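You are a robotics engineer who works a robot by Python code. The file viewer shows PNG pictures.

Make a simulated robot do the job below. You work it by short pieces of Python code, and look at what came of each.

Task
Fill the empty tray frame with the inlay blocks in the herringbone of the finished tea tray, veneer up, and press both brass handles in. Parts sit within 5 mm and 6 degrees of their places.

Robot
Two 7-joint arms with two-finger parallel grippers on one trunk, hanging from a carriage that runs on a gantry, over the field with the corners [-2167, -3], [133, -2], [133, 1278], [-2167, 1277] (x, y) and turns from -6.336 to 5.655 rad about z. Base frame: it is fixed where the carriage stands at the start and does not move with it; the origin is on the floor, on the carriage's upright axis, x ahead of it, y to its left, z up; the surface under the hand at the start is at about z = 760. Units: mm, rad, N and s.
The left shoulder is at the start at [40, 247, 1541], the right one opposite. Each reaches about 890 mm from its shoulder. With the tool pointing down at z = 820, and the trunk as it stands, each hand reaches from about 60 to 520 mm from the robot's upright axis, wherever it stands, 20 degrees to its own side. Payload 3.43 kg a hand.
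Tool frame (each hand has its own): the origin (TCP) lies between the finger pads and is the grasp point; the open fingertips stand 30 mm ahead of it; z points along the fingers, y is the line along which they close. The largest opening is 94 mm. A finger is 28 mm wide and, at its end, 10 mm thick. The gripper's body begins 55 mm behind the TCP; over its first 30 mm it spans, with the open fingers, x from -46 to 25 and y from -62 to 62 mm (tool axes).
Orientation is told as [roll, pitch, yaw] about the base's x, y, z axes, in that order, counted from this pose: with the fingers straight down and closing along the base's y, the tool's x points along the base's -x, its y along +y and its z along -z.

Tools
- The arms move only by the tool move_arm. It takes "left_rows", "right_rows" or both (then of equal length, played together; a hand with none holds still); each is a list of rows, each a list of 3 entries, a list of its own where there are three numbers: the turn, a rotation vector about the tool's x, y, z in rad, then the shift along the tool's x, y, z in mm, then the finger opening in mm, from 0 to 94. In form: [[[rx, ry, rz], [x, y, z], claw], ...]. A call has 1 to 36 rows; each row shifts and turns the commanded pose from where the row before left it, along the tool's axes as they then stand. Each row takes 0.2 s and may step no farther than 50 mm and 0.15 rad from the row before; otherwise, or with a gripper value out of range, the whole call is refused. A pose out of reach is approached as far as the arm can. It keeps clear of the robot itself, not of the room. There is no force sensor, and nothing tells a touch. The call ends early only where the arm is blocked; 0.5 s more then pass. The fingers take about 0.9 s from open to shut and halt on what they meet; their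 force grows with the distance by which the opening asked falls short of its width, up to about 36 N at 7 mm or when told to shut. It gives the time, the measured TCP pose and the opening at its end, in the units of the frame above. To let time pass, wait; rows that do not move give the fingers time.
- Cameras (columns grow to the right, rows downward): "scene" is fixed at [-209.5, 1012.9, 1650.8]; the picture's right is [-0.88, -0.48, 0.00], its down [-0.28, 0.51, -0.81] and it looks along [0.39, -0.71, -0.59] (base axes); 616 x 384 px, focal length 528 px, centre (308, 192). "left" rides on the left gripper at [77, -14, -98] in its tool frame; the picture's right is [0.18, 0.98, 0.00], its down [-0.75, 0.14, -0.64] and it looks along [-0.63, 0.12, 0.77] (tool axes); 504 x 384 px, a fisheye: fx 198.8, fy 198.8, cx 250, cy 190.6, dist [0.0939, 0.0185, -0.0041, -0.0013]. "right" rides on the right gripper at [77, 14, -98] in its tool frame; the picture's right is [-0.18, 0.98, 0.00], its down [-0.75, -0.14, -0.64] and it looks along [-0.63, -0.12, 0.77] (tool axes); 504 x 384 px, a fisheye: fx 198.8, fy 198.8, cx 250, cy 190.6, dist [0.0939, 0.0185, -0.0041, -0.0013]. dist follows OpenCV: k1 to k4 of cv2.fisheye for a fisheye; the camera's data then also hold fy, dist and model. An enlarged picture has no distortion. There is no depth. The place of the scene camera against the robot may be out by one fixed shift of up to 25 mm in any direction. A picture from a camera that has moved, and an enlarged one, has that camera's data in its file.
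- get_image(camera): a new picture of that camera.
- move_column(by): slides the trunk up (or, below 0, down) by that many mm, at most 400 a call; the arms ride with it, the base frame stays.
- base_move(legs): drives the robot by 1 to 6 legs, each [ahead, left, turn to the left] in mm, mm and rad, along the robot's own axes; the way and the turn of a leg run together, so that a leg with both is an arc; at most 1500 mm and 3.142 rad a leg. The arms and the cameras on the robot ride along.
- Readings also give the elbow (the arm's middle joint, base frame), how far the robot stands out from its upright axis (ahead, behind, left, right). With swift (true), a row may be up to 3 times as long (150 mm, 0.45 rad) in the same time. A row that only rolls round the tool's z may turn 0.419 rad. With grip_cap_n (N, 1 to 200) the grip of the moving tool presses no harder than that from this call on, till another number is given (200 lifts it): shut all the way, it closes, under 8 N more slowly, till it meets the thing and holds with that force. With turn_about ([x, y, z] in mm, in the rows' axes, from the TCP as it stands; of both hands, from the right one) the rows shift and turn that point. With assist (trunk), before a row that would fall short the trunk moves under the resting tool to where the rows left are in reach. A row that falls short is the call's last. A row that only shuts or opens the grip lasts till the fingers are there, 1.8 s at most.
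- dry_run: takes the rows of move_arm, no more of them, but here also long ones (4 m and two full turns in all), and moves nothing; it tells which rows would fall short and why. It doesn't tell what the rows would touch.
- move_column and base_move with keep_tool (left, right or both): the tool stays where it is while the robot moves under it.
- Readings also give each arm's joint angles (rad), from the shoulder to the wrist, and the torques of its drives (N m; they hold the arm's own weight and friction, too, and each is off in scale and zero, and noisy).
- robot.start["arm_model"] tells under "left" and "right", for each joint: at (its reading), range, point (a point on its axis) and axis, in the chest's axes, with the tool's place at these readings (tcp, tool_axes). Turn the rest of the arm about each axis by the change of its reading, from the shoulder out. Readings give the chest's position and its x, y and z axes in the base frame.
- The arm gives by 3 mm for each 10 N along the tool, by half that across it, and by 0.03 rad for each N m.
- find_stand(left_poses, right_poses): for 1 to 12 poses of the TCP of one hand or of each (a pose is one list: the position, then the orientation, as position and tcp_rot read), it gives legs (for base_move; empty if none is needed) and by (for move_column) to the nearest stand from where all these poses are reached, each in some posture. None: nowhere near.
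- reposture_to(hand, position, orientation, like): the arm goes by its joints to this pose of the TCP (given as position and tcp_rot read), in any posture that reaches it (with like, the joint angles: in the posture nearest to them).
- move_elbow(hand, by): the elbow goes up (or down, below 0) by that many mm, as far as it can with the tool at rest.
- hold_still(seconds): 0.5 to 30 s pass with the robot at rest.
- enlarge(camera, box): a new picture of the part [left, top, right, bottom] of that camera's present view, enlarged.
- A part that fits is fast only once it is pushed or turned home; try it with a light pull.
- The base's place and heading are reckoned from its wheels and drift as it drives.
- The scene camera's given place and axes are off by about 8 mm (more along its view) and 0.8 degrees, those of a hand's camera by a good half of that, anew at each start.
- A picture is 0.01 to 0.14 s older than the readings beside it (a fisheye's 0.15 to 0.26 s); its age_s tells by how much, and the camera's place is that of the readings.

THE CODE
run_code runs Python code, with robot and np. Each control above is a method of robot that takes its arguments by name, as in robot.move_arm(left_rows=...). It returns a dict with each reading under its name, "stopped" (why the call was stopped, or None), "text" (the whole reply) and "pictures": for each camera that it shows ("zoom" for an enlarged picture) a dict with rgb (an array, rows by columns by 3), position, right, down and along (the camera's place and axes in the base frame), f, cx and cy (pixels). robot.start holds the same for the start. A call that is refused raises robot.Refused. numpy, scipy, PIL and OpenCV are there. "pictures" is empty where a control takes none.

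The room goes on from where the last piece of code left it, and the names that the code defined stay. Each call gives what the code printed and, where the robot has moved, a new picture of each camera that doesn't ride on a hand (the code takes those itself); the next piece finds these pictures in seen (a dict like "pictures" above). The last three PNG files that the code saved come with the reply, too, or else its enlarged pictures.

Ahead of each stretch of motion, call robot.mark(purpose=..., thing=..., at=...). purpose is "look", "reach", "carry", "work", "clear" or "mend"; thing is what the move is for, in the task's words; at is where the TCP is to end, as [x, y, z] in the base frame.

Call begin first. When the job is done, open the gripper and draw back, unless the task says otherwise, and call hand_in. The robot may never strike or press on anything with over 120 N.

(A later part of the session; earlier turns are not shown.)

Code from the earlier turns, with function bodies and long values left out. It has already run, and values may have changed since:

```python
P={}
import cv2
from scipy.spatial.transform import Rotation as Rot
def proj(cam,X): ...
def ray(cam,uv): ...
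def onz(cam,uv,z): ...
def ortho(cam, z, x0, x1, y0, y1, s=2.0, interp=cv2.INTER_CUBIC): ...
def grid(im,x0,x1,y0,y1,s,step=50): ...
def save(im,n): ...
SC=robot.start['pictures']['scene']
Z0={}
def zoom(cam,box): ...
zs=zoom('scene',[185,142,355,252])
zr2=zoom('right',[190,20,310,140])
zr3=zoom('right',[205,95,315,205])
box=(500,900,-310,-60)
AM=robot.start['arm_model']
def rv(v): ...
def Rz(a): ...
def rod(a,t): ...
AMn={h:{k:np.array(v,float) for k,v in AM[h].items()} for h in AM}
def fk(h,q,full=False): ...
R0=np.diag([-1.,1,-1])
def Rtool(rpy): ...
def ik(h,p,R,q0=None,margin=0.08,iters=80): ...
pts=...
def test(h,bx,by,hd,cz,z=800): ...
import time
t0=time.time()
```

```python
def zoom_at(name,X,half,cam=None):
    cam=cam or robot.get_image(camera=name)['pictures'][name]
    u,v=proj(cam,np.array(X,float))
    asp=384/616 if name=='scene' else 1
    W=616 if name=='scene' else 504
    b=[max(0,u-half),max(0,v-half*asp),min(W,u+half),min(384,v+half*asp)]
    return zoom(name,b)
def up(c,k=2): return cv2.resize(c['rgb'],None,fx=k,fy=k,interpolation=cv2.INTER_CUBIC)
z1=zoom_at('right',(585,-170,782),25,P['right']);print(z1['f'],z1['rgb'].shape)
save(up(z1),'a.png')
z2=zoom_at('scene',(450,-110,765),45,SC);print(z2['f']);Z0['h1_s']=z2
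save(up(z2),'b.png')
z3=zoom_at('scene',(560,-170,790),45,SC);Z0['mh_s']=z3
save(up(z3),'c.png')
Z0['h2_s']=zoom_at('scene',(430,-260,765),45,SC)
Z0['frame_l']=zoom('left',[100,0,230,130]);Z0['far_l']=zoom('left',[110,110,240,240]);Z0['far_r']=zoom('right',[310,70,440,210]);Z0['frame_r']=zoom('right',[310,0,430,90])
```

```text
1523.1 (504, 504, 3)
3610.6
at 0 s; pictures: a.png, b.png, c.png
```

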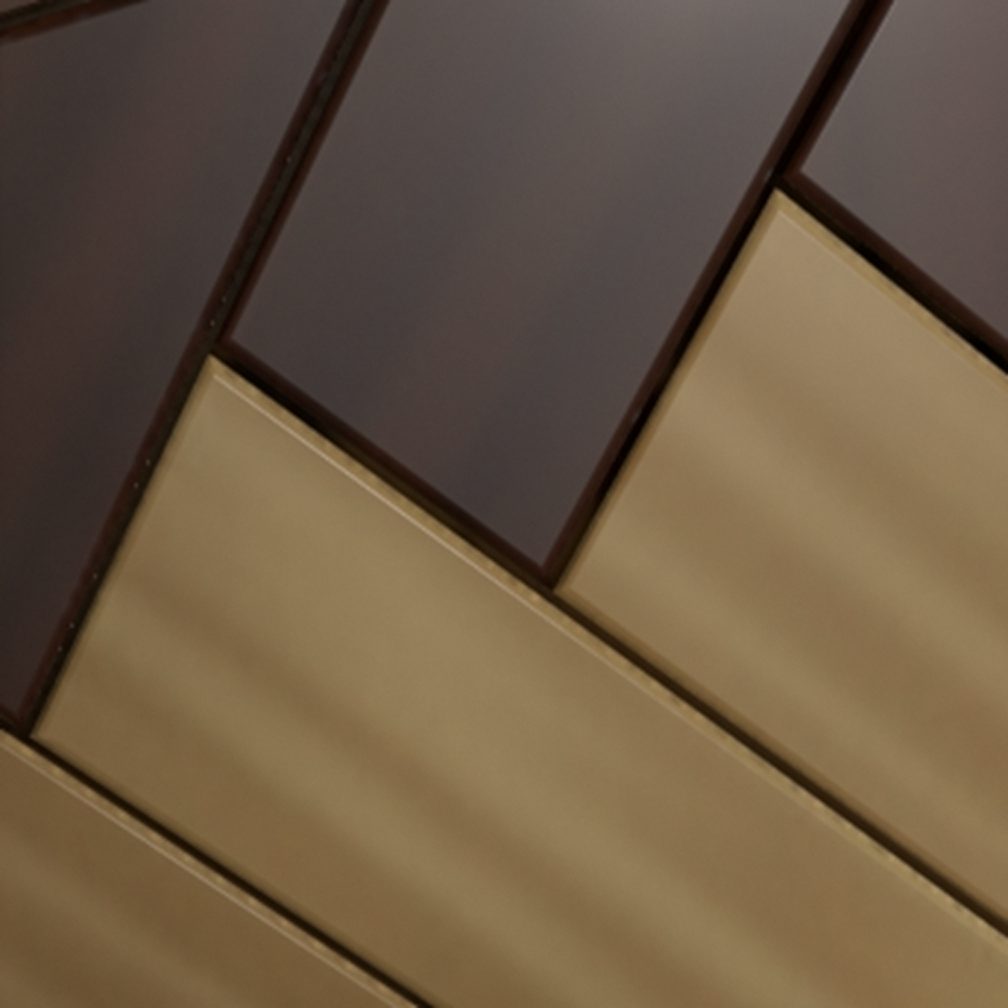

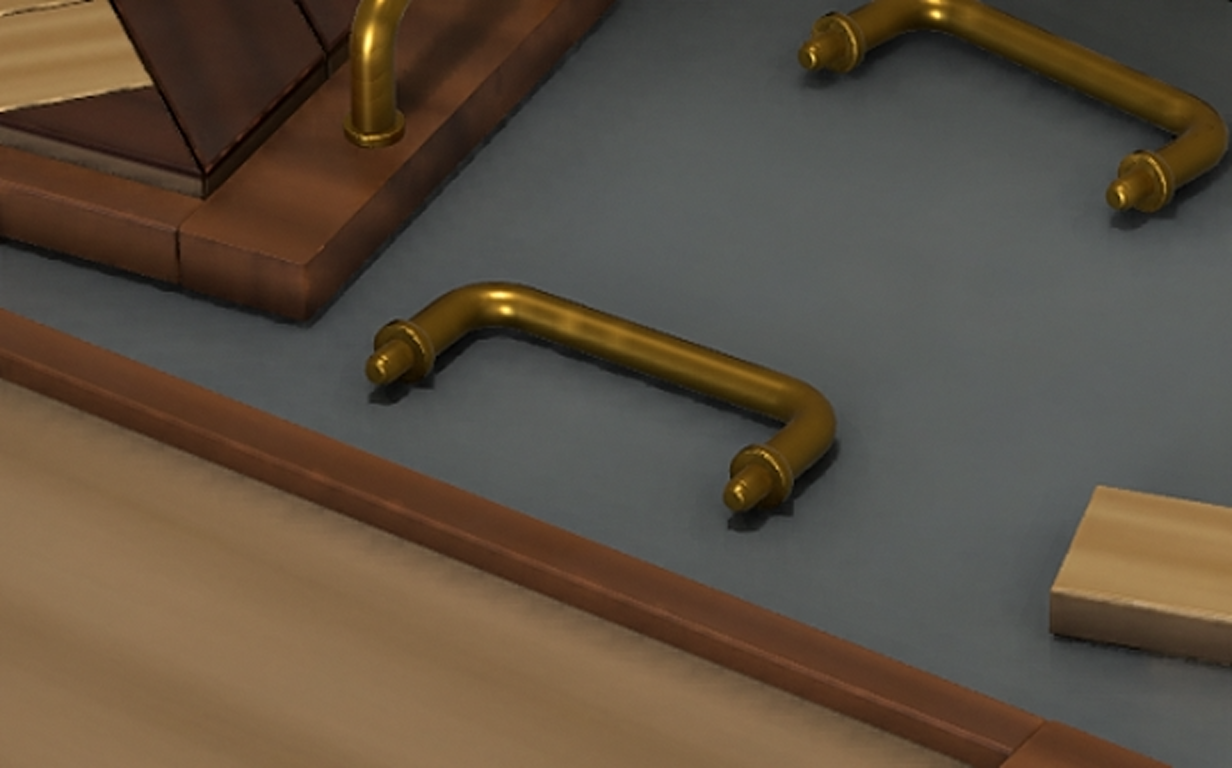

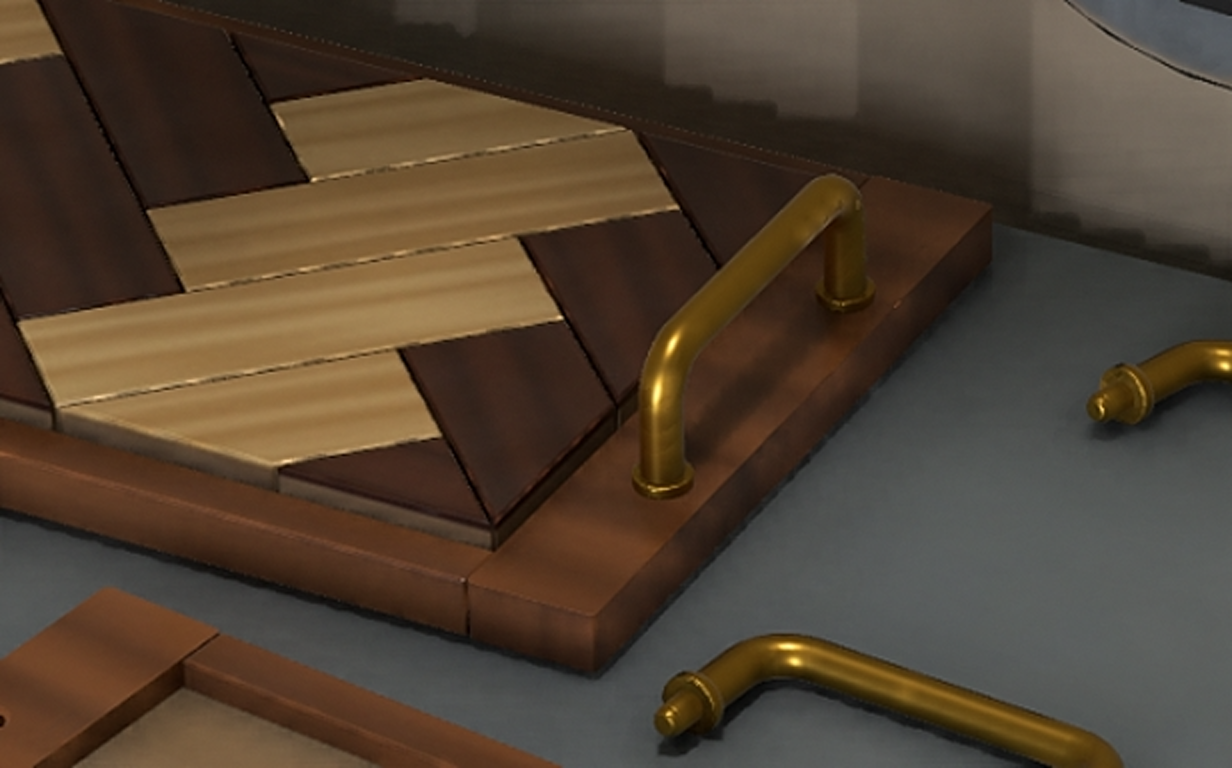

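```python
def toolcam(c,h):
    # the same picture with its nominal place in the tool frame
    s=1 if h=='left' else -1
    d=dict(c); d['position']=np.array([77.,-14*s,-98]); 
    d['right'],d['down'],d['along']=NOM[h].T
    return d
NOM={}
for h in ['left','right']:
    s=1 if h=='left' else -1
    M=np.array([[0.1839*s,0.9829,0],[-0.7529,0.1407*s,-0.6429],[-0.6319,0.1183*s,0.7659]]).T
    U,_,Vt=np.linalg.svd(M); NOM[h]=U@Vt
tc=toolcam(P['left'],'left')
ims=[];FZ={}
for sy in (-1,1):
    zf=zoom_at('left',(0,sy*47,20),30,tc); FZ[('left',sy,94)]=zf
    c=toolcam(zf,'left'); im=up(zf,1.5).copy()
    for x in (-14,14):
        for y in (47,57):
            u,v=proj(c,np.array([x,sy*y,30.]))*1.5; cv2.drawMarker(im,(int(u),int(v)),(255,255,0),cv2.MARKER_CROSS,9,1)
    ims.append(im)
save(np.hstack(ims),'a.png')
zf=zoom('scene',[140,95,210,150]);save(up(zf),'b.png');Z0['fing_s']=zf
```

```text
at 0 s; pictures: a.png, b.png
```

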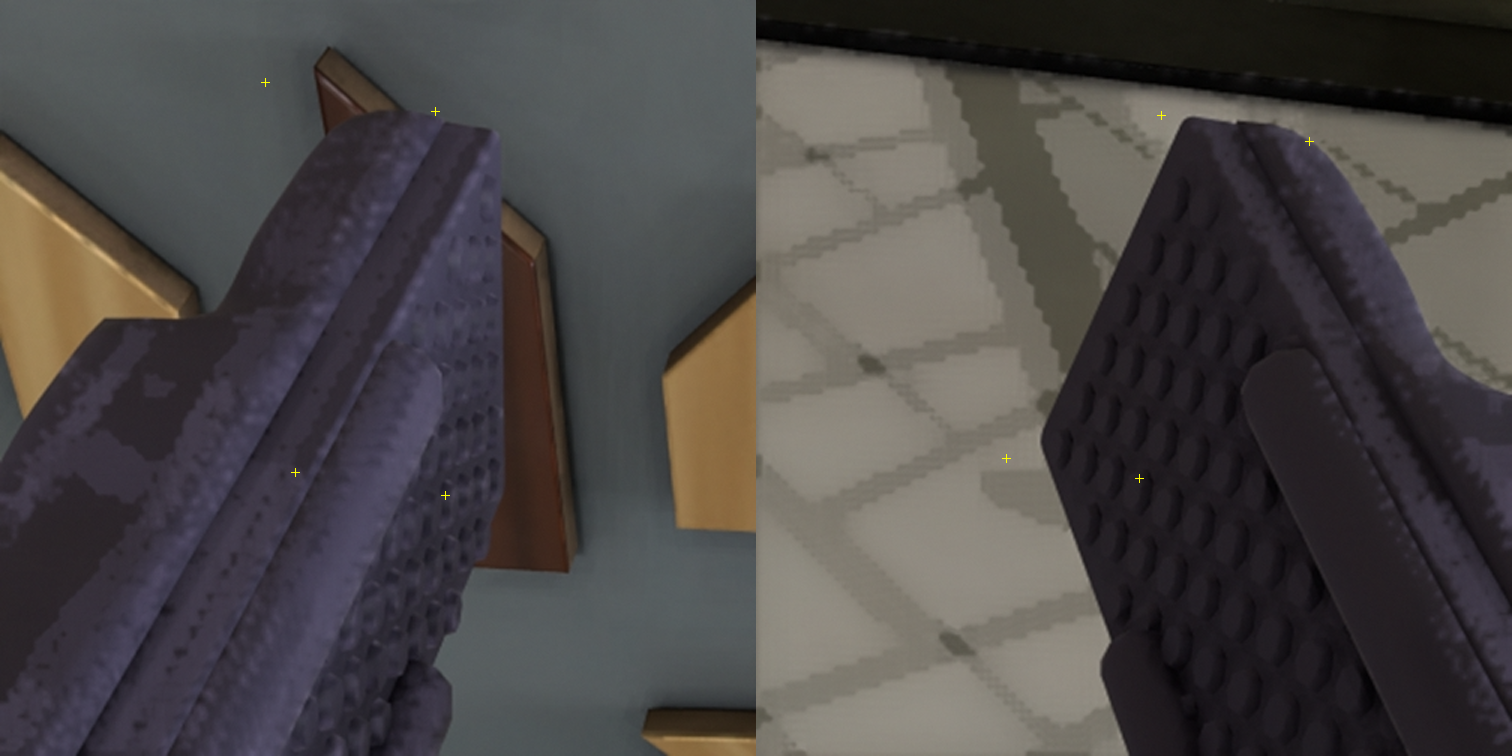

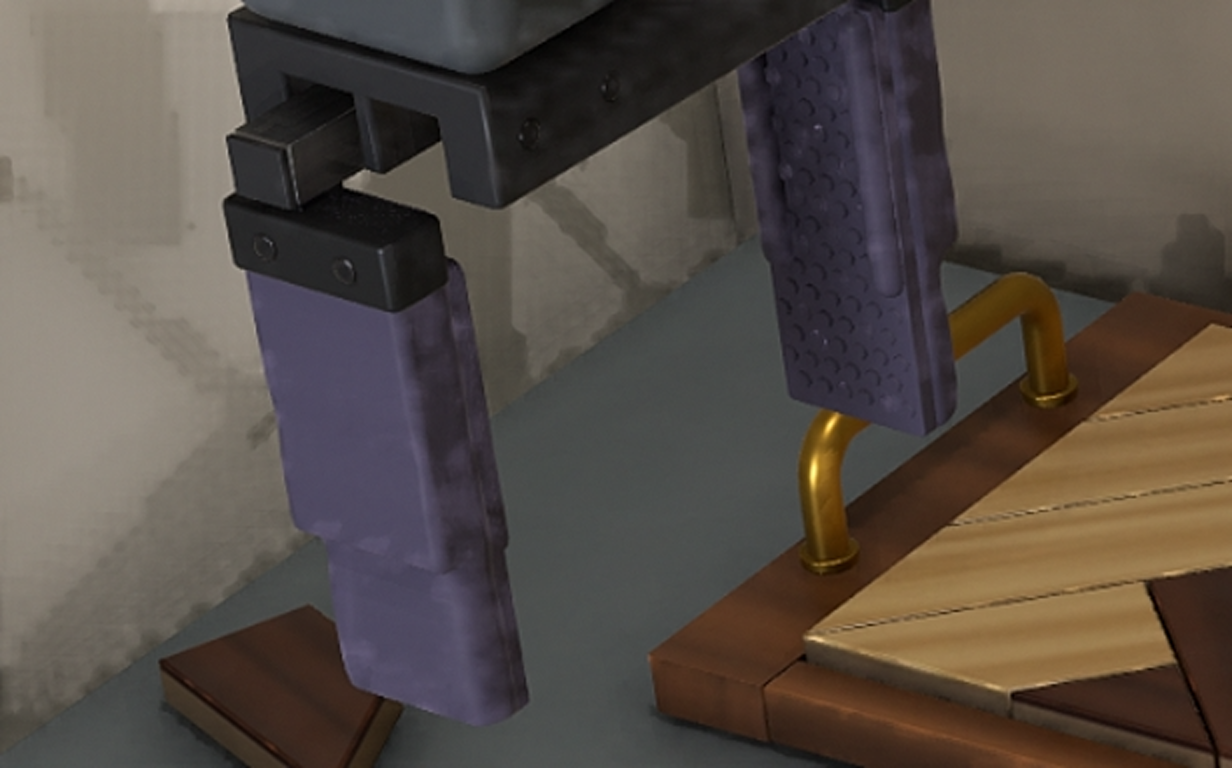

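```python
SLOT={'D1':[(0,6),(1,5),(2,6)],'D2':[(0,6),(0,4),(1,3),(2,4)],'D3':[(0,4),(0,2),(1,1),(2,2)],'D4':[(0,2),(0,0),(2,0)],
'L1':[(4,6),(2,6),(1,5),(2,4)],'L2':[(4,6),(1,3),(2,2),(5,5)],'L3':[(4,4),(1,1),(2,0),(5,3)],'L4':[(2,0),(4,0),(5,1),(4,2)],
'D5':[(4,6),(7,3),(8,4),(6,6)],'D6':[(6,6),(7,5),(8,6)],'D7':[(5,5),(4,4),(7,1),(8,2)],'D8':[(8,0),(5,3),(4,2),(6,0)],'D9':[(6,0),(5,1),(4,0)],
'L5':[(10,6),(8,6),(7,5),(8,4)],'L6':[(10,6),(7,3),(8,2),(10,4)],'L7':[(10,4),(7,1),(8,0),(10,2)],'L8':[(8,0),(10,0),(10,2)]}
def area(p): p=np.array(p,float); return 0.5*np.sum(p[:,0]*np.roll(p[:,1],-1)-p[:,1]*np.roll(p[:,0],-1))
assert all(area(p)>0 for p in SLOT.values()); print(sum(area(p) for p in SLOT.values()))
def centroid(p):
    p=np.array(p,float);q=np.roll(p,-1,0);c=p[:,0]*q[:,1]-q[:,0]*p[:,1]
    return ((p+q)*c[:,None]).sum(0)/(3*c.sum())
def inset(p,d):
    p=np.array(p,float);e=np.roll(p,-1,0)-p;e/=np.linalg.norm(e,axis=1,keepdims=True)
    n=np.c_[-e[:,1],e[:,0]];m=np.roll(n,1,0)
    return p+d*(n+m)/(1+(n*m).sum(1))[:,None]
def R2(a): return np.array([[np.cos(a),-np.sin(a)],[np.sin(a),np.cos(a)]])
def rigid2(A,B):
    a=A-A.mean(0);b=B-B.mean(0);th=np.arctan2((a[:,0]*b[:,1]-a[:,1]*b[:,0]).sum(),(a*b).sum())
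    t=B.mean(0)-R2(th)@A.mean(0); return t,th,np.sqrt(((A@R2(th).T+t-B)**2).sum(1).mean())
CL={'ds2':('far_s',[(536,145),(620,113),(678,152),(632,222)]),'ds1':('far_s',[(429,251),(628,255),(603,308),(499,308)]),
't3':('far_s',[(359,348),(490,368),(389,396)]),'t2':('far_s',[(114,462),(222,439),(236,494)]),'lmt':('far_s',[(233,552),(457,501),(366,583)]),
'st_f':('far_s',[(515,622),(583,560),(678,583),(709,674)]),'dlt_f':('far_s',[(594,511),(659,455),(938,528),(782,562)]),
'llt_f':('far_s',[(681,390),(744,337),(1012,406),(865,437)]),'lr_f':('far_s',[(888,282),(963,240),(1176,347),(1101,392)]),
'dr':('near1_s',[(404,118),(437,67),(745,139),(718,194)]),'lr_n':('near1_s',[(69,299),(97,237),(428,293),(408,356)]),'dmt':('near1_s',[(811,318),(972,330),(816,415)]),
'llt_n':('near2_s',[(218,62),(368,114),(450,273),(331,293)]),'dlt_n':('near2_s',[(644,151),(758,188),(620,413),(548,294)]),
'st_b':('near2_s',[(1013,131),(1095,292),(974,299),(933,219)]),'st_a':('near2_s',[(245,459),(335,396),(434,462),(445,598)]),'t1':('near2_s',[(658,588),(793,616),(774,712)])}
U=28.8
def shape(s,u=None,g=1.0):
    u=u or U; p=np.array(SLOT[s],float)*u; return inset(p,g/2)-centroid(p)
TOPS={}
for n,(k,c) in CL.items():
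    X=onz(Z0[k],np.array(c)/2,772)[:,:2]
    if area(X)<0: X=X[::-1]
    TOPS[n]=X; res=[]
    for s in SLOT:
        if len(SLOT[s])!=len(X): continue
        for r in range(len(X)):
            t,th,e=rigid2(shape(s),np.roll(X,r,0))
            if e<3.5: res.append((s,round(np.degrees(th)),round(e,1)))
    print(n,centroid(X).round(0),res)
F=onz(Z0['frame_s'],np.array([(66,397),(391,167),(1085,446),(797,729),(148,407),(428,206),(998,430),(739,675),(179,340),(326,236),(985,505),(853,633)])/2,776)
print(F.round(1))
print([np.linalg.norm(F[a]-F[b]).round(1) for a,b in [(0,1),(1,2),(2,3),(3,0),(4,5),(5,6),(6,7),(7,4),(8,9),(9,10),(10,11)]])
```

```text
60.0
ds2 [947. -39.] [('D2', 26, np.float64(1.9)), ('D3', 26, np.float64(1.9)), ('L1', 116, np.float64(1.9)), ('L4', -64, np.float64(1.9)), ('L5', 116, np.float64(1.9))]
ds1 [911.  43.] [('D2', -108, np.float64(0.5)), ('D3', -108, np.float64(0.5)), ('L1', -18, np.float64(0.5)), ('L4', 162, np.float64(0.5)), ('L5', -18, np.float64(0.5))]
t3 [906. 116.] [('D1', -165, np.float64(0.5)), ('D6', -165, np.float64(0.5)), ('D9', 15, np.float64(0.5))]
t2 [932. 201.] [('D1', 7, np.float64(0.5)), ('D6', 7, np.float64(0.5)), ('D9', -173, np.float64(0.5))]
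lmt [843. 209.] [('D4', -82, np.float64(1.1)), ('L8', -172, np.float64(1.1))]
st_f [731. 194.] [('D2', 52, np.float64(0.4)), ('D3', 52, np.float64(0.4)), ('L1', 142, np.float64(0.4)), ('L4', -38, np.float64(0.4)), ('L5', 142, np.float64(0.4))]
dlt_f [734. 126.] [('D5', 51, np.float64(0.5)), ('D8', -129, np.float64(0.5)), ('L6', 141, np.float64(0.5)), ('L7', 141, np.float64(0.5))]
llt_f [759.  50.] [('D5', 51, np.float64(0.4)), ('D8', -129, np.float64(0.4)), ('L6', 141, np.float64(0.4)), ('L7', 141, np.float64(0.4))]
lr_f [725. -29.] [('L2', -55, np.float64(0.7)), ('L2', 125, np.float64(0.7)), ('L3', -55, np.float64(0.7)), ('L3', 125, np.float64(0.7)), ('D7', 35, np.float64(0.7)), ('D7', -145, np.float64(0.7))]
dr [ 212. -265.] [('L2', -41, np.float64(0.7)), ('L2', 139, np.float64(0.7)), ('L3', -41, np.float64(0.7)), ('L3', 139, np.float64(0.7)), ('D7', 49, np.float64(0.7)), ('D7', -131, np.float64(0.7))]
lr_n [ 273. -111.] [('L2', -33, np.float64(0.5)), ('L2', 147, np.float64(0.5)), ('L3', -33, np.float64(0.5)), ('L3', 147, np.float64(0.5)), ('D7', 57, np.float64(0.5)), ('D7', -123, np.float64(0.5))]
dmt [  72. -182.] [('D4', 111, np.float64(0.3)), ('L8', 21, np.float64(0.3))]
llt_n [181.  21.] [('D5', 178, np.float64(0.6)), ('D8', -2, np.float64(0.6)), ('L6', -92, np.float64(0.6)), ('L7', -92, np.float64(0.6))]
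dlt_n [79.  9.] [('D5', -45, np.float64(0.3)), ('D8', 135, np.float64(0.3)), ('L6', 45, np.float64(0.3)), ('L7', 45, np.float64(0.3))]
st_b [-16. -60.] [('D2', 170, np.float64(0.7)), ('D3', 170, np.float64(0.7)), ('L1', -100, np.float64(0.7)), ('L4', 80, np.float64(0.7)), ('L5', -100, np.float64(0.7))]
st_a [117. 144.] [('D2', 27, np.float64(0.5)), ('D3', 27, np.float64(0.5)), ('L1', 117, np.float64(0.5)), ('L4', -63, np.float64(0.5)), ('L5', 117, np.float64(0.5))]
t1 [ -3. 150.] [('D1', -33, np.float64(0.4)), ('D6', -33, np.float64(0.4)), ('D9', 147, np.float64(0.4))]
[[641.9 138.1 776. ]
 [625.2 -62.4 776. ]
 [272.3 -28.5 776. ]
 [288.6 169.1 776. ]
 [609.2 127.7 776. ]
 [593.7 -44.8 776. ]
 [306.8 -21.3 776. ]
 [321.5 153.9 776. ]
 [626.5  85.3 776. ]
 [618.5  -5.1 776. ]
 [289.3  23.4 776. ]
 [296.8 113.7 776. ]]
[np.float64(201.2), np.float64(354.6), np.float64(198.3), np.float64(354.7), np.float64(173.2), np.float64(287.8), np.float64(175.8), np.float64(288.9), np.float64(90.7), np.float64(330.4), np.float64(90.6)]
at 0 s; pictures: none, as the robot has not moved
```

```python
dl=ray(P['left'],np.array([[160,432],[100,525],[55,600]])/2); dr_=ray(P['right'],np.array([[467,452],[465,500]])/2)
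print(np.degrees(np.arctan2(dl[:,1],dl[:,0])),np.degrees(np.arctan2(dr_[:,1],dr_[:,0])))
A=np.c_[dl[1,:2],-dr_[1,:2]]; t=np.linalg.solve(A,(P['right']['position']-P['left']['position'])[:2]); print('corner',P['left']['position'][:2]+t[0]*dl[1,:2])
print('table far corner',onz(P['right'],np.array([472,446])/2,760),onz(P['left'],np.array([168,415])/2,760))
print('baseboard',onz(SC,np.array([[215,262],[110,380],[300,290],[400,330]]),0).round())
CMD={h:[np.array(robot.start[h+'_position'],float),Rtool([0,0,0])] for h in ['left','right']}
CMD['left'][0]=np.array([515.4,250.4,1090.1]);CMD['right'][0]=np.array([614.4,-184.1,1060.3])
def mkrows(p0,Ra,poses,claws):
    rows=[];p=np.array(p0,float);R=Ra
    for (q,Rq),c in zip(poses,claws):
        rows.append([[float(a) for a in Rot.from_matrix(R.T@Rq).as_rotvec()],[float(a) for a in R.T@(q-p)],float(c)]);p=np.array(q,float);R=Rq
    return rows
def ease(n):
    s=np.arange(1,n+1)/n; return 0.5*s+0.5*(0.5-0.5*np.cos(np.pi*s))
def line(p0,Ra,p1,Rb,n=None):
    w=Rot.from_matrix(Ra.T@Rb).as_rotvec(); p0=np.array(p0,float);p1=np.array(p1,float)
    n=n or int(max(1,np.ceil(1.3*max(np.linalg.norm(p1-p0)/48,np.linalg.norm(w)/0.145))))
    return [(p0+(p1-p0)*s,Ra@rv(w*s)) for s in ease(n)]
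pR=np.array([420,-340,1260.]);RR=Rtool([0,-0.6,0])
print(RR[:,2])
ps=line(*CMD['right'],pR,RR)
print(robot.dry_run(right_rows=mkrows(*CMD['right'],ps,[94]*len(ps)))['text'])
BL={'dmt':(55,-180),'ds2':(912,-30),'ds1':(878,50),'t1':(-18,150),'st_b':(-30,-60),'dr':(195,-260),'t2':(898,208),'f1':(320,140),'f4':(560,-35)}
print(robot.find_stand(left_poses=[[x,y,805,0,0,-1.2] for x,y in BL.values()])['text'])
```

```text
[-43.11844384 -42.81410265 -42.93449504] [-16.74618332 -16.48035167]
corner [1036.4303014  -316.86296566]
table far corner [ 987.07794673 -297.28420137  760.        ] [ 985.03928024 -283.9633872   760.        ]
baseboard [[ 998. -313.    0.]
 [ 958.  360.    0.]
 [ 578. -348.    0.]
 [ 129. -352.   -0.]]
[ 0.56464247  0.         -0.82533561]
every row is in reach
legs: [[133.4, 149.9, 0.0], [0.0, 0.0, -1.571]]
by: -200.0
at 0 s; pictures: scene
```

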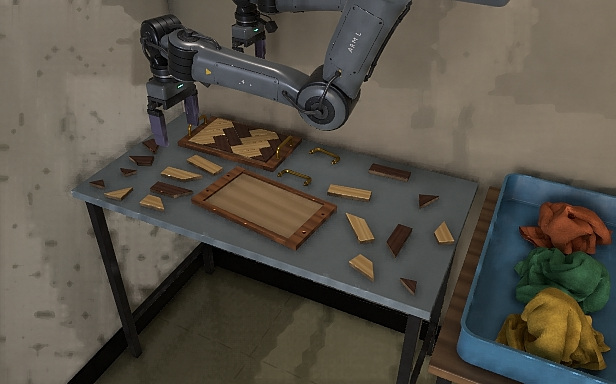

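```python
def best_ik(h,p,R,margin):
    m=AMn[h]
    for q0 in [m['at'],[0.3,0.6,-0.6,1.5,0.3,-1.5,0],[0.8,0.2,-0.9,1.0,0.3,-1.5,0],[0.0,0.8,0.3,1.8,-0.8,-1.5,0]]:
        q,e=ik(h,p,R,q0,margin,60)
        if e<3e-3: return q
    return None
sub={k:pts[k] for k in ['tri_a','st_b','dmt','dr','f1','f3','lst','t2','ds2']}
def test2(bx,by,hd,cz,margin):
    out=[]
    for n,(x,y) in sub.items():
      for z in (798,870):
        p=Rz(-hd)@(np.array([x,y,z])-[bx,by,cz])
        yaw=np.arctan2(p[1]-247,p[0])*0.6
        if best_ik('left',p,Rz(yaw)@R0,margin) is None: out.append(n+str(z))
    return out
for hd in [-1.57,-1.8,-2.0]:
  for by in [260,300,340]:
    for cz in [1290,1330]:
        print(hd,by,cz,test2(130,by,hd,cz,0.15))
```

```text
-1.57 260 1290 ['tri_a870', 'st_b870', 'f1870', 'f3870', 'lst870']
-1.57 260 1330 ['f1870']
-1.57 300 1290 ['tri_a870', 'st_b798', 'st_b870', 'dmt798', 'dmt870', 'f1870', 'f3870', 'lst870']
-1.57 300 1330 ['st_b798', 'st_b870', 'dmt870', 'f1870', 'ds2798']
-1.57 340 1290 ['tri_a870', 'st_b798', 'st_b870', 'dmt798', 'dmt870', 'f1870', 'f3870', 'lst870', 'ds2798']
-1.57 340 1330 ['st_b798', 'st_b870', 'dmt798', 'dmt870', 'ds2798']
-1.8 260 1290 ['tri_a870', 'st_b870', 'dmt870', 'dr870', 'f1798', 'f1870', 'f3798', 'f3870', 'lst870']
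-1.8 260 1330 ['f1870', 'f3798']
-1.8 300 1290 ['tri_a870', 'st_b870', 'dmt870', 'dr870', 'f1870', 'f3870', 'lst870']
-1.8 300 1330 ['f1870', 'f3798']
-1.8 340 1290 ['tri_a870', 'st_b870', 'f1870', 'f3870', 'lst870']
-1.8 340 1330 ['f1870', 'ds2798']
-2.0 260 1290 ['tri_a870', 'st_b870', 'dmt870', 'dr870', 'f1798', 'f1870', 'f3798', 'f3870', 'lst870']
-2.0 260 1330 ['f1870', 'f3798', 'f3870']
-2.0 300 1290 ['tri_a870', 'st_b870', 'dmt870', 'dr870', 'f1798', 'f1870', 'f3798', 'f3870', 'lst870']
-2.0 300 1330 ['f1870', 'f3798', 'f3870']
-2.0 340 1290 ['tri_a870', 'st_b870', 'dmt870', 'dr870', 'f1798', 'f1870', 'f3870', 'lst870']
-2.0 340 1330 ['f1870', 'f3798', 'f3870', 'ds2798']
at 0 s; pictures: none, as the robot has not moved
```

```python
pL=np.array([250,235,1120.]);RL=Rtool([0,0,0])
psL=line(*CMD['left'],pL,RL,n=10);psR=line(*CMD['right'],pR,RR,n=10)
rl=mkrows(*CMD['left'],psL,[94]*10);rr=mkrows(*CMD['right'],psR,[94]*10)
d=robot.dry_run(left_rows=rl,right_rows=rr);print(d['text'])
if 'every row' in d['text']:
    robot.mark(purpose='reach',thing='inlay blocks',at=[302,44,910])
    r=robot.move_arm(left_rows=rl,right_rows=rr);print(r['text'])
    r=robot.base_move(legs=[[128,340,0],[0,0,-1.8]]);print(r['text'])
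    c=robot.get_image(camera='left')['pictures']['left'];save(up(c),'a.png')
    c2=robot.get_image(camera='right')['pictures']['right'];save(up(c2),'b.png')
```

```text
left hand would fall short: row 2, 3, 4, 5, 6, 7, 8, 9, 10 (row 2: the arm would meet the robot's body; short by 17.0 mm and 0.0 rad; another posture of the arm reaches the last pose; with assist the robot looks for a place from which the rows are in reach)
at 0 s; pictures: scene
```

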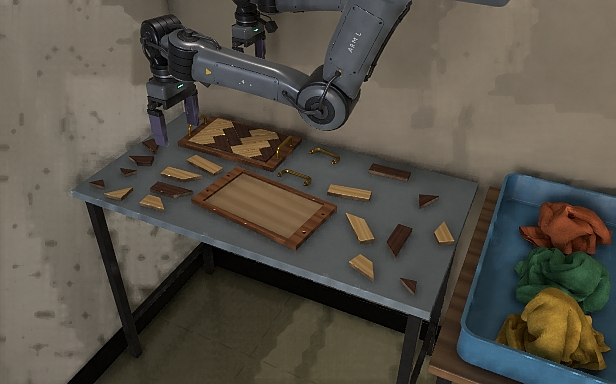

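```python
def dry_to(plist,right=True):
    ps=[];cur=CMD['left']
    for p,R in plist:
        ps.append((np.array(p,float),R))
    rl=mkrows(*CMD['left'],ps,[94]*len(ps))
    if right:
        rr=mkrows(*CMD['right'],[(pR,RR)]*len(ps),[94]*len(ps))
        return robot.dry_run(left_rows=rl,right_rows=rr)['text']
    return robot.dry_run(left_rows=rl)['text']
for p in [(450,250,1090),(400,250,1090),(300,250,1090),(250,235,1120),(250,300,1060),(300,250,1010),(200,250,1010),(250,100,1010),(220,-90,1010)]:
    print(p,dry_to([(p,R0)]), '|', dry_to([(p,R0)],False))
```

```text
(450, 250, 1090) left hand would fall short: row 1 (row 1: the arm would meet the robot's body; short by 37.0 mm and 0.0 rad; another posture of the arm reaches the last pose; with assist the robot looks for a place from which the rows are in reach) | left hand would fall short: row 1 (row 1: the arm would meet the robot's body; short by 33.0 mm and 0.0 rad; another posture of the arm reaches the last pose; with assist the robot looks for a place from which the rows are in reach)
(400, 250, 1090) left hand would fall short: row 1 (row 1: the arm would meet the robot's body; short by 82.0 mm and 0.0 rad; another posture of the arm reaches the last pose; with assist the robot looks for a place from which the rows are in reach) | left hand would fall short: row 1 (row 1: the arm would meet the robot's body; short by 86.0 mm and 0.0 rad; another posture of the arm reaches the last pose; with assist the robot looks for a place from which the rows are in reach)
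(300, 250, 1090) left hand would fall short: row 1 (row 1: the arm would meet the robot's body; short by 184.0 mm and 0.0 rad; another posture of the arm reaches the last pose; with assist the robot looks for a place from which the rows are in reach) | left hand would fall short: row 1 (row 1: the arm would meet the robot's body; short by 183.0 mm and 0.0 rad; another posture of the arm reaches the last pose; with assist the robot looks for a place from which the rows are in reach)
(250, 235, 1120) left hand would fall short: row 1 (row 1: the arm would meet the robot's body; short by 245.0 mm and 0.0 rad; another posture of the arm reaches the last pose; with assist the robot looks for a place from which the rows are in reach) | left hand would fall short: row 1 (row 1: the arm would meet the robot's body; short by 245.0 mm and 0.0 rad; another posture of the arm reaches the last pose; with assist the robot looks for a place from which the rows are in reach)
(250, 300, 1060) left hand would fall short: row 1 (row 1: the arm would meet the robot's body; short by 239.0 mm and 0.0 rad; another posture of the arm reaches the last pose; with assist the robot looks for a place from which the rows are in reach) | left hand would fall short: row 1 (row 1: the arm would meet the robot's body; short by 238.0 mm and 0.0 rad; another posture of the arm reaches the last pose; with assist the robot looks for a place from which the rows are in reach)
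(300, 250, 1010) every row is in reach | every row is in reach
(200, 250, 1010) every row is in reach | every row is in reach
(250, 100, 1010) every row is in reach | every row is in reach
(220, -90, 1010) every row is in reach | every row is in reach
at 0 s; pictures: scene
```

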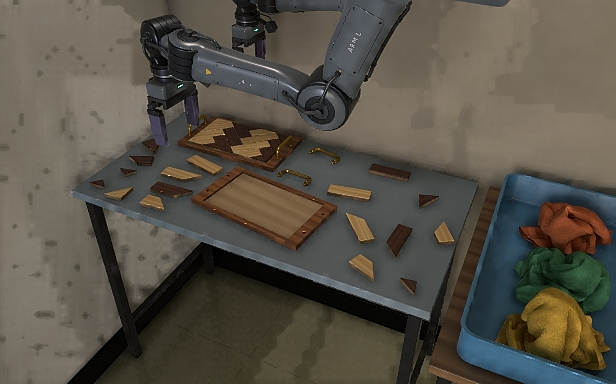

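```python
import itertools
ASSIGN=[('D4','dmt'),('D3','ds2'),('D2','ds1'),('D1','t1'),('L1','st_b'),('L2','lr_n'),('L3','lr_f'),('L4','st_a'),('D9','t3'),('D8','dlt_f'),('D7','dr'),('D5','dlt_n'),('D6','t2'),('L5','st_f'),('L6','llt_n'),('L7','llt_f'),('L8','lmt')]
GDIR={s:(-45 if s[0]=='D' else 45) for s in SLOT}
for s in ['D1','D6','D9']: GDIR[s]=0
def wrap(a): return (a+np.pi)%(2*np.pi)-np.pi
def s2b(p): # rough scene -> base
    p=np.array(p,float); return p+np.array([-10-0.025*p[0],0.012*p[0]])
def rough(s,n):
    X=TOPS[n];c=[]
    for r in range(len(X)):
        t,th,e=rigid2(shape(s),np.roll(X,r,0))
        if e<3.5:c.append((abs(wrap(th+0.09)),t,th))
    c.sort(key=lambda a:a[0]); return c[0][1],c[0][2]
FRs=(F[4:8,:2].mean(0),np.radians(-5.2))
def slotxy(s,fr,u=None): return fr[0]+R2(fr[1])@((centroid(SLOT[s])-[5,3])*(u or U))
ST=(128,340,-1.8,1345)
def rel(p,yaw,ST=ST):
    return Rz(-ST[2])@(np.array(p,float)-[ST[0],ST[1],ST[3]]),wrap(yaw-ST[2])
def fore(p,ST=ST):
    # heading (base frame) at which joint 7 is about 0
    pr,_=rel([p[0],p[1],810],0,ST); y=np.arctan2(pr[1]-247,pr[0])*0.6
    q=best_ik('left',pr,Rz(y)@R0,0.05); return y-q[6]+ST[2],q
for s,n in ASSIGN:
    t,th=rough(s,n);t=s2b(t);pl=s2b(slotxy(s,FRs))
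    f0,q0=fore(t);f1,q1=fore(pl)
    y0=th+np.radians(GDIR[s]);y1=FRs[1]+np.radians(GDIR[s])
    print(s,n,t.round(),pl.round(),'yaw',np.degrees(wrap(np.array([y0,y1]))).round(),'j7',np.degrees(wrap(np.array([y0-f0,y1-f1]))).round(),'alt',np.degrees(wrap(np.array([y0-f0,y1-f1])+np.pi)).round(),q0.round(2)[3:6],q1.round(2)[3:6])
```

```text
D4 dmt [  60. -181.] [309.   2.] yaw [ 66. -50.] j7 [-151.   69.] alt [  29. -111.] [ 1.11 -0.35 -1.52] [ 2.01 -0.48 -1.6 ]
Traceback (most recent call last):
  File "code14", line 26, in <module>
    f0,q0=fore(t);f1,q1=fore(pl)
          ~~~~^^^
  File "code14", line 23, in fore
    q=best_ik('left',pr,Rz(y)@R0,0.05); return y-q[6]+ST[2],q
                                                 ~^^^
TypeError: 'NoneType' object is not subscriptable
at 0 s; pictures: none, as the robot has not moved
```

```python
def dry_seq(seq,ST):
    pl=[((400,250,1000),R0)]
    for p,ry in seq:
        pr,_=rel(p,0,ST); pl.append((pr+[0,0,1540],Rz(ry)@R0))
    t=dry_to(pl); return t[:230]
for ST in [(128,330,-1.8,1350),(128,330,-1.8,1310),(128,370,-1.8,1330)]:
    print(ST)
    for nm,seq in [('ds2',[((913,-28,830),0.3),((913,-28,798),0.3)]),('D1',[((330,130,810),0),((330,130,850),0)]),('L5',[((540,110,810),0),((540,110,850),0)]),
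      ('t1',[((-13,150,798),-0.5),((-13,150,840),-0.5)]),('st_b',[((-25,-60,798),-0.5),((-25,-60,840),-0.5)]),('dr',[((196,-262,798),0),((196,-262,840),0)]),('st_f',[((703,203,798),0.3),((703,203,840),0.3)]),('look',[((300,60,900),0)])]:
        print('  ',nm,dry_seq(seq,ST))
```

```text
(128, 330, -1.8, 1350)
   ds2 left hand would fall short: row 3 (row 3: the arm is stretched; short by 16.0 mm and 0.0 rad; the last pose is in reach with the trunk moved by -150.0 mm; with assist the robot looks for a place from which the rows are in reach)
   D1 every row is in reach
   L5 left hand would fall short: row 2 (row 2: the arm would meet the robot's body; short by 185.0 mm and 0.0 rad; another posture of the arm reaches the last pose; with assist the robot looks for a place from which the rows are in rea
   t1 every row is in reach
   st_b left hand would fall short: row 3 (row 3: the arm would meet the robot's body; short by 21.0 mm and 0.0 rad; another posture of the arm reaches the last pose; with assist the robot looks for a place from which the rows are in reac
   dr every row is in reach
   st_f left hand would fall short: row 2 (row 2: the arm would meet the robot's body; short by 361.0 mm and 0.209 rad; another posture of the arm reaches the last pose; with assist the robot looks for a place from which the rows are in r
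   look every row is in reach
(128, 330, -1.8, 1310)
   ds2 every row is in reach
   D1 left hand would fall short: row 3 (row 3: the arm would meet the robot's body; short by 8.0 mm and 0.0 rad; another posture of the arm reaches the last pose; with assist the robot looks for a place from which the rows are in reach
   L5 left hand would fall short: row 2 (row 2: the arm would meet the robot's body; short by 207.0 mm and 0.0 rad; another posture of the arm reaches the last pose; with assist the robot looks for a place from which the rows are in rea
   t1 every row is in reach
   st_b left hand would fall short: row 2, 3 (row 2: the arm would meet the robot's body; short by 19.0 mm and 0.035 rad; another posture of the arm reaches the last pose; with assist the robot looks for a place from which the rows are in
   dr every row is in reach
   st_f left hand would fall short: row 2 (row 2: the arm would meet the robot's body; short by 374.0 mm and 0.209 rad; another posture of the arm reaches the last pose; with assist the robot looks for a place from which the rows are in r
   look left hand would fall short: row 2 (row 2: the arm would meet the robot's body; short by 84.0 mm and 0.0 rad; another posture of the arm reaches the last pose; with assist the robot looks for a place from which the rows are in reac
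(128, 370, -1.8, 1330)
   ds2 left hand would fall short: row 3 (row 3: the arm is stretched; short by 31.0 mm and 0.0 rad; the last pose is in reach with the trunk moved by -50.0 mm; with assist the robot looks for a place from which the rows are in reach)
   D1 left hand would fall short: row 3 (row 3: the arm would meet the robot's body; short by 18.0 mm and 0.0 rad; another posture of the arm reaches the last pose; with assist the robot looks for a place from which the rows are in reac
   L5 left hand would fall short: row 2 (row 2: the arm would meet the robot's body; short by 169.0 mm and 0.0 rad; another posture of the arm reaches the last pose; with assist the robot looks for a place from which the rows are in rea
   t1 every row is in reach
   st_b left hand would fall short: row 3 (row 3: the arm would meet the robot's body; short by 10.0 mm and 0.0 rad; another posture of the arm reaches the last pose; with assist the robot looks for a place from which the rows are in reac
   dr every row is in reach
   st_f left hand would fall short: row 2 (row 2: the arm would meet the robot's body; short by 340.0 mm and 0.209 rad; another posture of the arm reaches the last pose; with assist the robot looks for a place from which the rows are in r
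   look left hand would fall short: row 2 (row 2: the arm would meet the robot's body; short by 57.0 mm and 0.0 rad; another posture of the arm reaches the last pose; with assist the robot looks for a place from which the rows are in reac
at 0 s; pictures: scene
```

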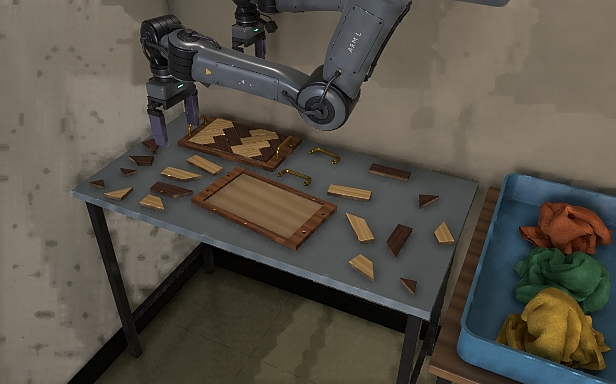

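```python
def short(t): 
    return 'ok' if 'every row' in t else t[28:125]
tests=[('ds2',[((913,-28,830),0.3),((913,-28,798),0.3)]),('ds1',[((878,54,830),0.3),((878,54,798),0.3)]),('D1',[((330,130,810),0),((330,130,850),0)]),('L5',[((540,110,810),0),((540,110,850),0)]),('L5b',[((540,110,810),1.0),((540,110,850),1.0)]),
      ('t1',[((-13,150,798),-0.5),((-13,150,840),-0.5)]),('st_b',[((-25,-60,798),-0.5),((-25,-60,840),-0.5)]),('dr',[((196,-262,798),0),((196,-262,840),0)]),('st_f',[((703,203,798),0.3),((703,203,840),0.3)]),('look',[((300,60,900),0)])]
for ST in [(128,260,-1.7,1390),(128,220,-1.7,1420),(128,300,-1.6,1400)]:
    print(ST)
    for nm,seq in tests: print('  ',nm,short(dry_seq(seq,ST)))
```

```text
(128, 260, -1.7, 1390)
   ds2 row 3 (row 3: the arm is stretched; short by 11.0 mm and 0.0 rad; the last pose is in reach with 
   ds1 ok
   D1 ok
   L5 ok
   L5b ok
   t1 row 3 (row 3: the arm would meet the other arm; short by 37.0 mm and 0.0 rad; another posture of 
   st_b row 3 (row 3: the arm would meet the robot's body; short by 32.0 mm and 0.0 rad; another posture 
   dr ok
   st_f ok
   look ok
(128, 220, -1.7, 1420)
   ds2 row 3 (row 3: the arm is stretched; short by 22.0 mm and 0.0 rad; the last pose is in reach with 
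   ds1 ok
   D1 ok
   L5 ok
   L5b ok
   t1 row 3 (row 3: the arm would meet the other arm; short by 29.0 mm and 0.0 rad; another posture of 
   st_b ok
   dr ok
   st_f ok
   look ok
(128, 300, -1.6, 1400)
   ds2 row 2, 3 (row 2: the arm is stretched; short by 20.0 mm and 0.017 rad; the last pose is in reach 
   ds1 ok
   D1 ok
   L5 ok
   L5b row 3 (row 3: the arm would meet the robot's body; short by 20.0 mm and 0.0 rad; another posture 
   t1 ok
   st_b row 2 (row 2: the arm would meet the robot's body; short by 37.0 mm and 0.052 rad; another postur
   dr ok
   st_f ok
   look ok
at 0 s; pictures: scene
```

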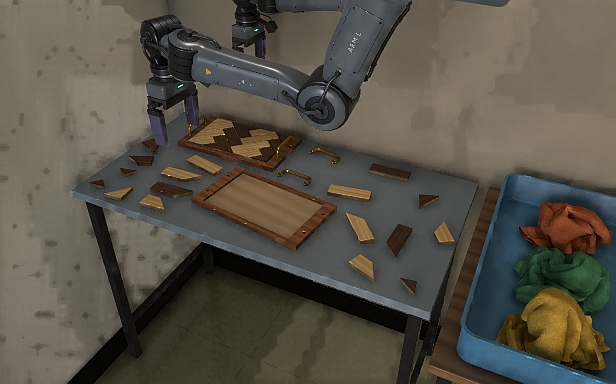

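```python
pR=np.array([430,-420,1260.]);RR=Rtool([0,-0.6,-0.3])
tests+=[('t2',[((899,212,830),1.0),((899,212,798),1.0)]),('dmt',[((60,-181,840),0),((60,-181,798),0)]),('st_a',[((104,145,798),0),((104,145,840),0)])]
for ST in [(128,330,-2.0,1400),(128,300,-2.0,1400),(128,290,-1.9,1410)]:
    print(ST)
    for nm,seq in tests:
        t=short(dry_seq(seq,ST))
        if t!='ok': print('  ',nm,t)
```

```text
(128, 330, -2.0, 1400)
   ds2 row 2, 3 (row 2: the arm is stretched; short by 29.0 mm and 0.017 rad; the last pose is in reach 
   look row 2 (row 2: the arm would meet the robot's body; short by 56.0 mm and 0.0 rad; another posture 
   t2 row 2 (row 2: the arm would meet the robot's body; short by 620.0 mm and 0.785 rad; another postu
(128, 300, -2.0, 1400)
   ds2 row 2, 3 (row 2: the arm is stretched; short by 19.0 mm and 0.0 rad; the last pose is in reach wi
   t2 row 2 (row 2: the arm would meet the robot's body; short by 637.0 mm and 0.785 rad; another postu
(128, 290, -1.9, 1410)
   ds2 row 2, 3 (row 2: the arm is stretched; short by 14.0 mm and 0.0 rad; the last pose is in reach wi
   t2 row 2 (row 2: the arm would meet the robot's body; short by 587.0 mm and 0.768 rad; another postu
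at 0 s; pictures: scene
```

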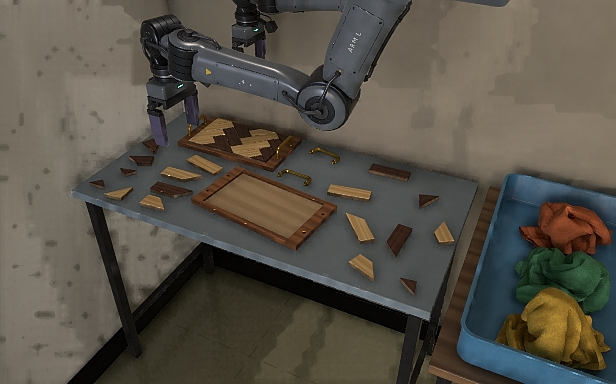

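```python
def bez(p0,Ra,ctrl,p1,Rb,n):
    from scipy.special import comb
    C=np.array([p0]+list(ctrl)+[p1],float);k=len(C)-1;w=Rot.from_matrix(Ra.T@Rb).as_rotvec()
    ss=np.linspace(0,1,200);B=np.array([comb(k,i)*ss**i*(1-ss)**(k-i) for i in range(k+1)]).T@C
    L=np.r_[0,np.cumsum(np.linalg.norm(np.diff(B,axis=0),axis=1))];L/=L[-1]
    return [(np.array([np.interp(s,L,B[:,j]) for j in range(3)]),Ra@rv(w*s)) for s in ease(n)]
pL=np.array([160,245,1030.]);RL=R0
psL=bez(*CMD['left'],[(480,250,1010)],pL,RL,11);psR=line(*CMD['right'],pR,RR,n=11)
rl=mkrows(*CMD['left'],psL,[94]*11);rr=mkrows(*CMD['right'],psR,[94]*11)
d=robot.dry_run(left_rows=rl,right_rows=rr);print(d['text'])
if 'every row' in d['text']:
    robot.mark(purpose='reach',thing='inlay blocks',at=[320,60,895])
    r=robot.move_arm(left_rows=rl,right_rows=rr);print(r['text'])
    r=robot.base_move(legs=[[128,280,0],[0,0,-1.85]]);print(r['text'])
    c=robot.get_image(camera='left')['pictures']['left'];save(up(c),'a.png')
    c2=robot.get_image(camera='right')['pictures']['right'];save(up(c2),'b.png')
```

```text
every row is in reach
t: 2.9
left_position: [337.2, 254.1, 1028.9]
left_tcp_rot: [-0.001, 0.0, 0.003]
left_gripper_width: 94.1
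left_joint angles: [-0.262, -0.098, 0.155, 1.962, -0.422, -1.7, 0.243]
left_joint torques: [4.28, -1.68, 1.51, 5.5, 0.07, 0.02, -0.01]
left_elbow: [-17.6, 218.7, 1207.9]
right_position: [519.5, -277.1, 1161.6]
right_tcp_rot: [0.0, -0.315, -0.09]
right_gripper_width: 85.5
right_joint angles: [0.152, 0.056, 0.007, 1.876, 0.178, -1.717, -0.084]
right_joint torques: [14.3, 5.68, 1.26, 11.07, 0.32, 0.8, 0.18]
right_elbow: [122.0, -263.9, 1209.7]
left joints allow a turn about the tool's z of: [1.222, -3.84]
right joints allow a turn about the tool's z of: [3.84, -3.491]
trunk travel left (down, up): [-693.0, 88.0]
robot x, y, heading: [-2.2, 2.2, 0.007]
stands out: [544.0, 94.0, 315.0, 341.0]
chest position: [0.1, 1.8, 1540.3]
chest axes: [[1.0, 0.0044, -0.0001], [-0.0044, 1.0, 0.0008], [0.0001, -0.0008, 1.0]]
stopped in row 8 (right hand): the arm was blocked; the commanded pose is now the measured one
t: 9.2
left_position: [278.5, -111.8, 1029.2]
left_tcp_rot: [0.0, 0.001, -1.832]
left_gripper_width: 94.1
left_joint angles: [-0.262, -0.096, 0.155, 1.962, -0.422, -1.7, 0.244]
left_joint torques: [4.02, -1.84, 1.84, 5.17, 0.02, 0.2, -0.07]
left_elbow: [342.5, 239.0, 1204.4]
right_position: [-281.4, -147.6, 1160.9]
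right_tcp_rot: [0.0, -0.314, -1.931]
right_gripper_width: 86.5
right_joint angles: [0.154, 0.058, 0.003, 1.871, 0.18, -1.716, -0.079]
right_joint torques: [14.15, 2.94, -1.36, 9.59, -0.11, 0.42, 0.14]
right_elbow: [-165.5, 230.2, 1212.1]
trunk travel left (down, up): [-693.0, 88.0]
robot x, y, heading: [126.2, 279.0, -1.831]
stands out: [545.0, 94.0, 314.0, 342.0]
chest position: [124.8, 279.6, 1540.1]
chest axes: [[-0.2585, -0.966, 0.0], [0.966, -0.2585, -0.0001], [0.0001, 0.0, 1.0]]
at 9 s; pictures: scene, a.png, b.png
```

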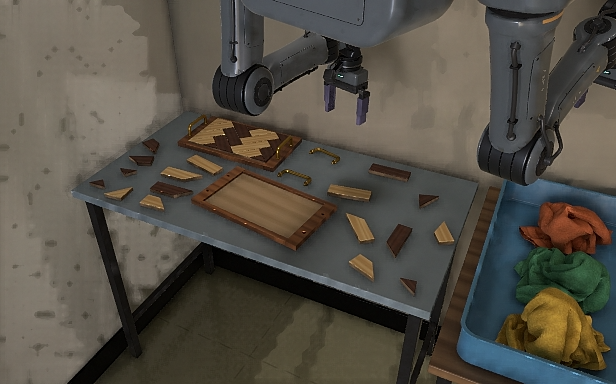

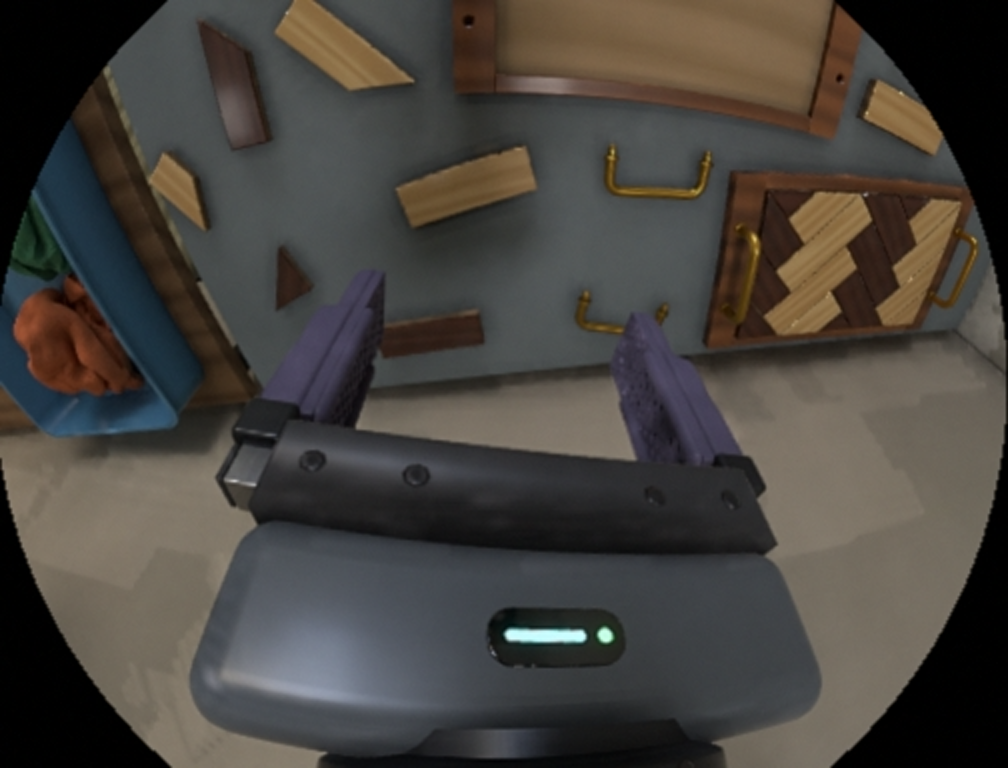

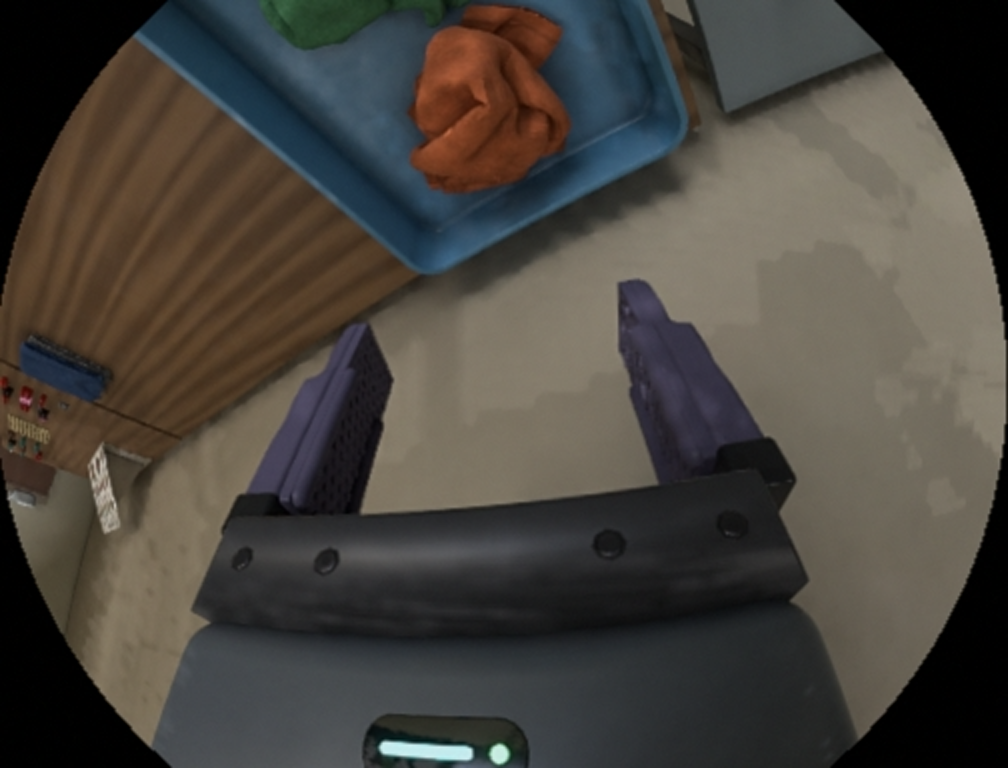

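```python
LAST={'r':r}
HE={'left':[np.array([77.,-14,-98]),NOM['left'].copy()],'right':[np.array([77.,14,-98]),NOM['right'].copy()]}
NOMP={'left':np.array([77.,-14,-98]),'right':np.array([77.,14,-98])}
def rd(h,r=None):
    r=r or LAST['r']; return np.array(r[h+'_position'],float),Rtool(r[h+'_tcp_rot'])
def ortho_R(M): U_,_,Vt=np.linalg.svd(M); return U_@Vt
def pic_tcp(c,h):
    Rc=ortho_R(np.c_[c['right'],c['down'],c['along']]); R=Rc@NOM[h].T; return c['position']-R@NOMP[h],R
def campose(h,p,R): return p+R@HE[h][0],R@HE[h][1]
def withpose(c,cp):
    d=dict(c);d['position']=cp[0];d['right'],d['down'],d['along']=cp[1].T;return d
SHOTS=[]
def shot(h='left',boxes=None,tag=''):
    raw=robot.get_image(camera=h)['pictures'][h]
    p1,Ra=rd(h);p2,Rb=pic_tcp(raw,h)
    p=(p1+p2)/2;R=ortho_R(Ra+Rb)
    s={'h':h,'raw':raw,'tiles':[],'p0':p,'R0':R,'p':p.copy(),'R':R.copy(),'open':LAST['r'][h+'_gripper_width'],'tag':tag,'rd':LAST['r']}
    for b in boxes or []: s['tiles'].append(zoom(h,b))
    SHOTS.append(s);return s
def add_tile(s,X,pad=6,minh=18):
    cam=withpose(s['raw'],campose(s['h'],s['p'],s['R']));uv=proj(cam,np.array(X,float))
    lo=uv.min(0)-pad;hi=uv.max(0)+pad;c=(lo+hi)/2;hh=np.maximum((hi-lo)/2,minh)
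    b=[max(0,c[0]-hh[0]),max(0,c[1]-hh[1]),min(504,c[0]+hh[0]),min(384,c[1]+hh[1])]
    t=zoom(s['h'],b);s['tiles'].append(t);return t
T1=[[x,y,x+80,y+80] for x in (70,145,220,295,370) for y in (0,75)]+[[150,125,230,195],[270,125,350,195]]
s=shot(boxes=T1,tag='start')
print([ (round(t['f']),round(t['cx']),round(t['cy']),t['rgb'].shape[:2]) for t in s['tiles']])
print(rd('left')[0],pic_tcp(s['raw'],'left')[0],[pic_tcp(t,'left')[0].round(1) for t in s['tiles'][:3]])
pos,Rt=fk('left',r['left_joint angles']);print(np.array(r['chest position'])+np.array(r['chest axes']).T@pos)
save(np.vstack([np.hstack([s['tiles'][i]['rgb'] for i in (2,4,6)]),np.hstack([s['tiles'][i]['rgb'] for i in (3,5,7)])]),'a.png')
```

```text
[(322, 691, 691, (504, 504)), (714, 889, 606, (504, 504)), (687, 551, 918, (504, 504)), (1008, 628, 686, (504, 504)), (779, 200, 972, (504, 504)), (1090, 190, 701, (504, 504)), (644, -121, 895, (504, 504)), (952, -220, 674, (504, 504)), (340, -225, 728, (504, 504)), (621, -414, 578, (504, 504)), (1121, 617, 441, (504, 504)), (1121, -113, 441, (504, 504))]
[ 278.5 -111.8 1029.2] [ 278.54777751 -112.90854641 1026.81754433] [array([ 278.5, -112.9, 1026.8]), array([ 278.5, -112.9, 1026.8]), array([ 278.5, -112.9, 1026.8])]
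[ 278.52275389 -111.1801652  1027.91186867]
at 9 s; pictures: a.png
```

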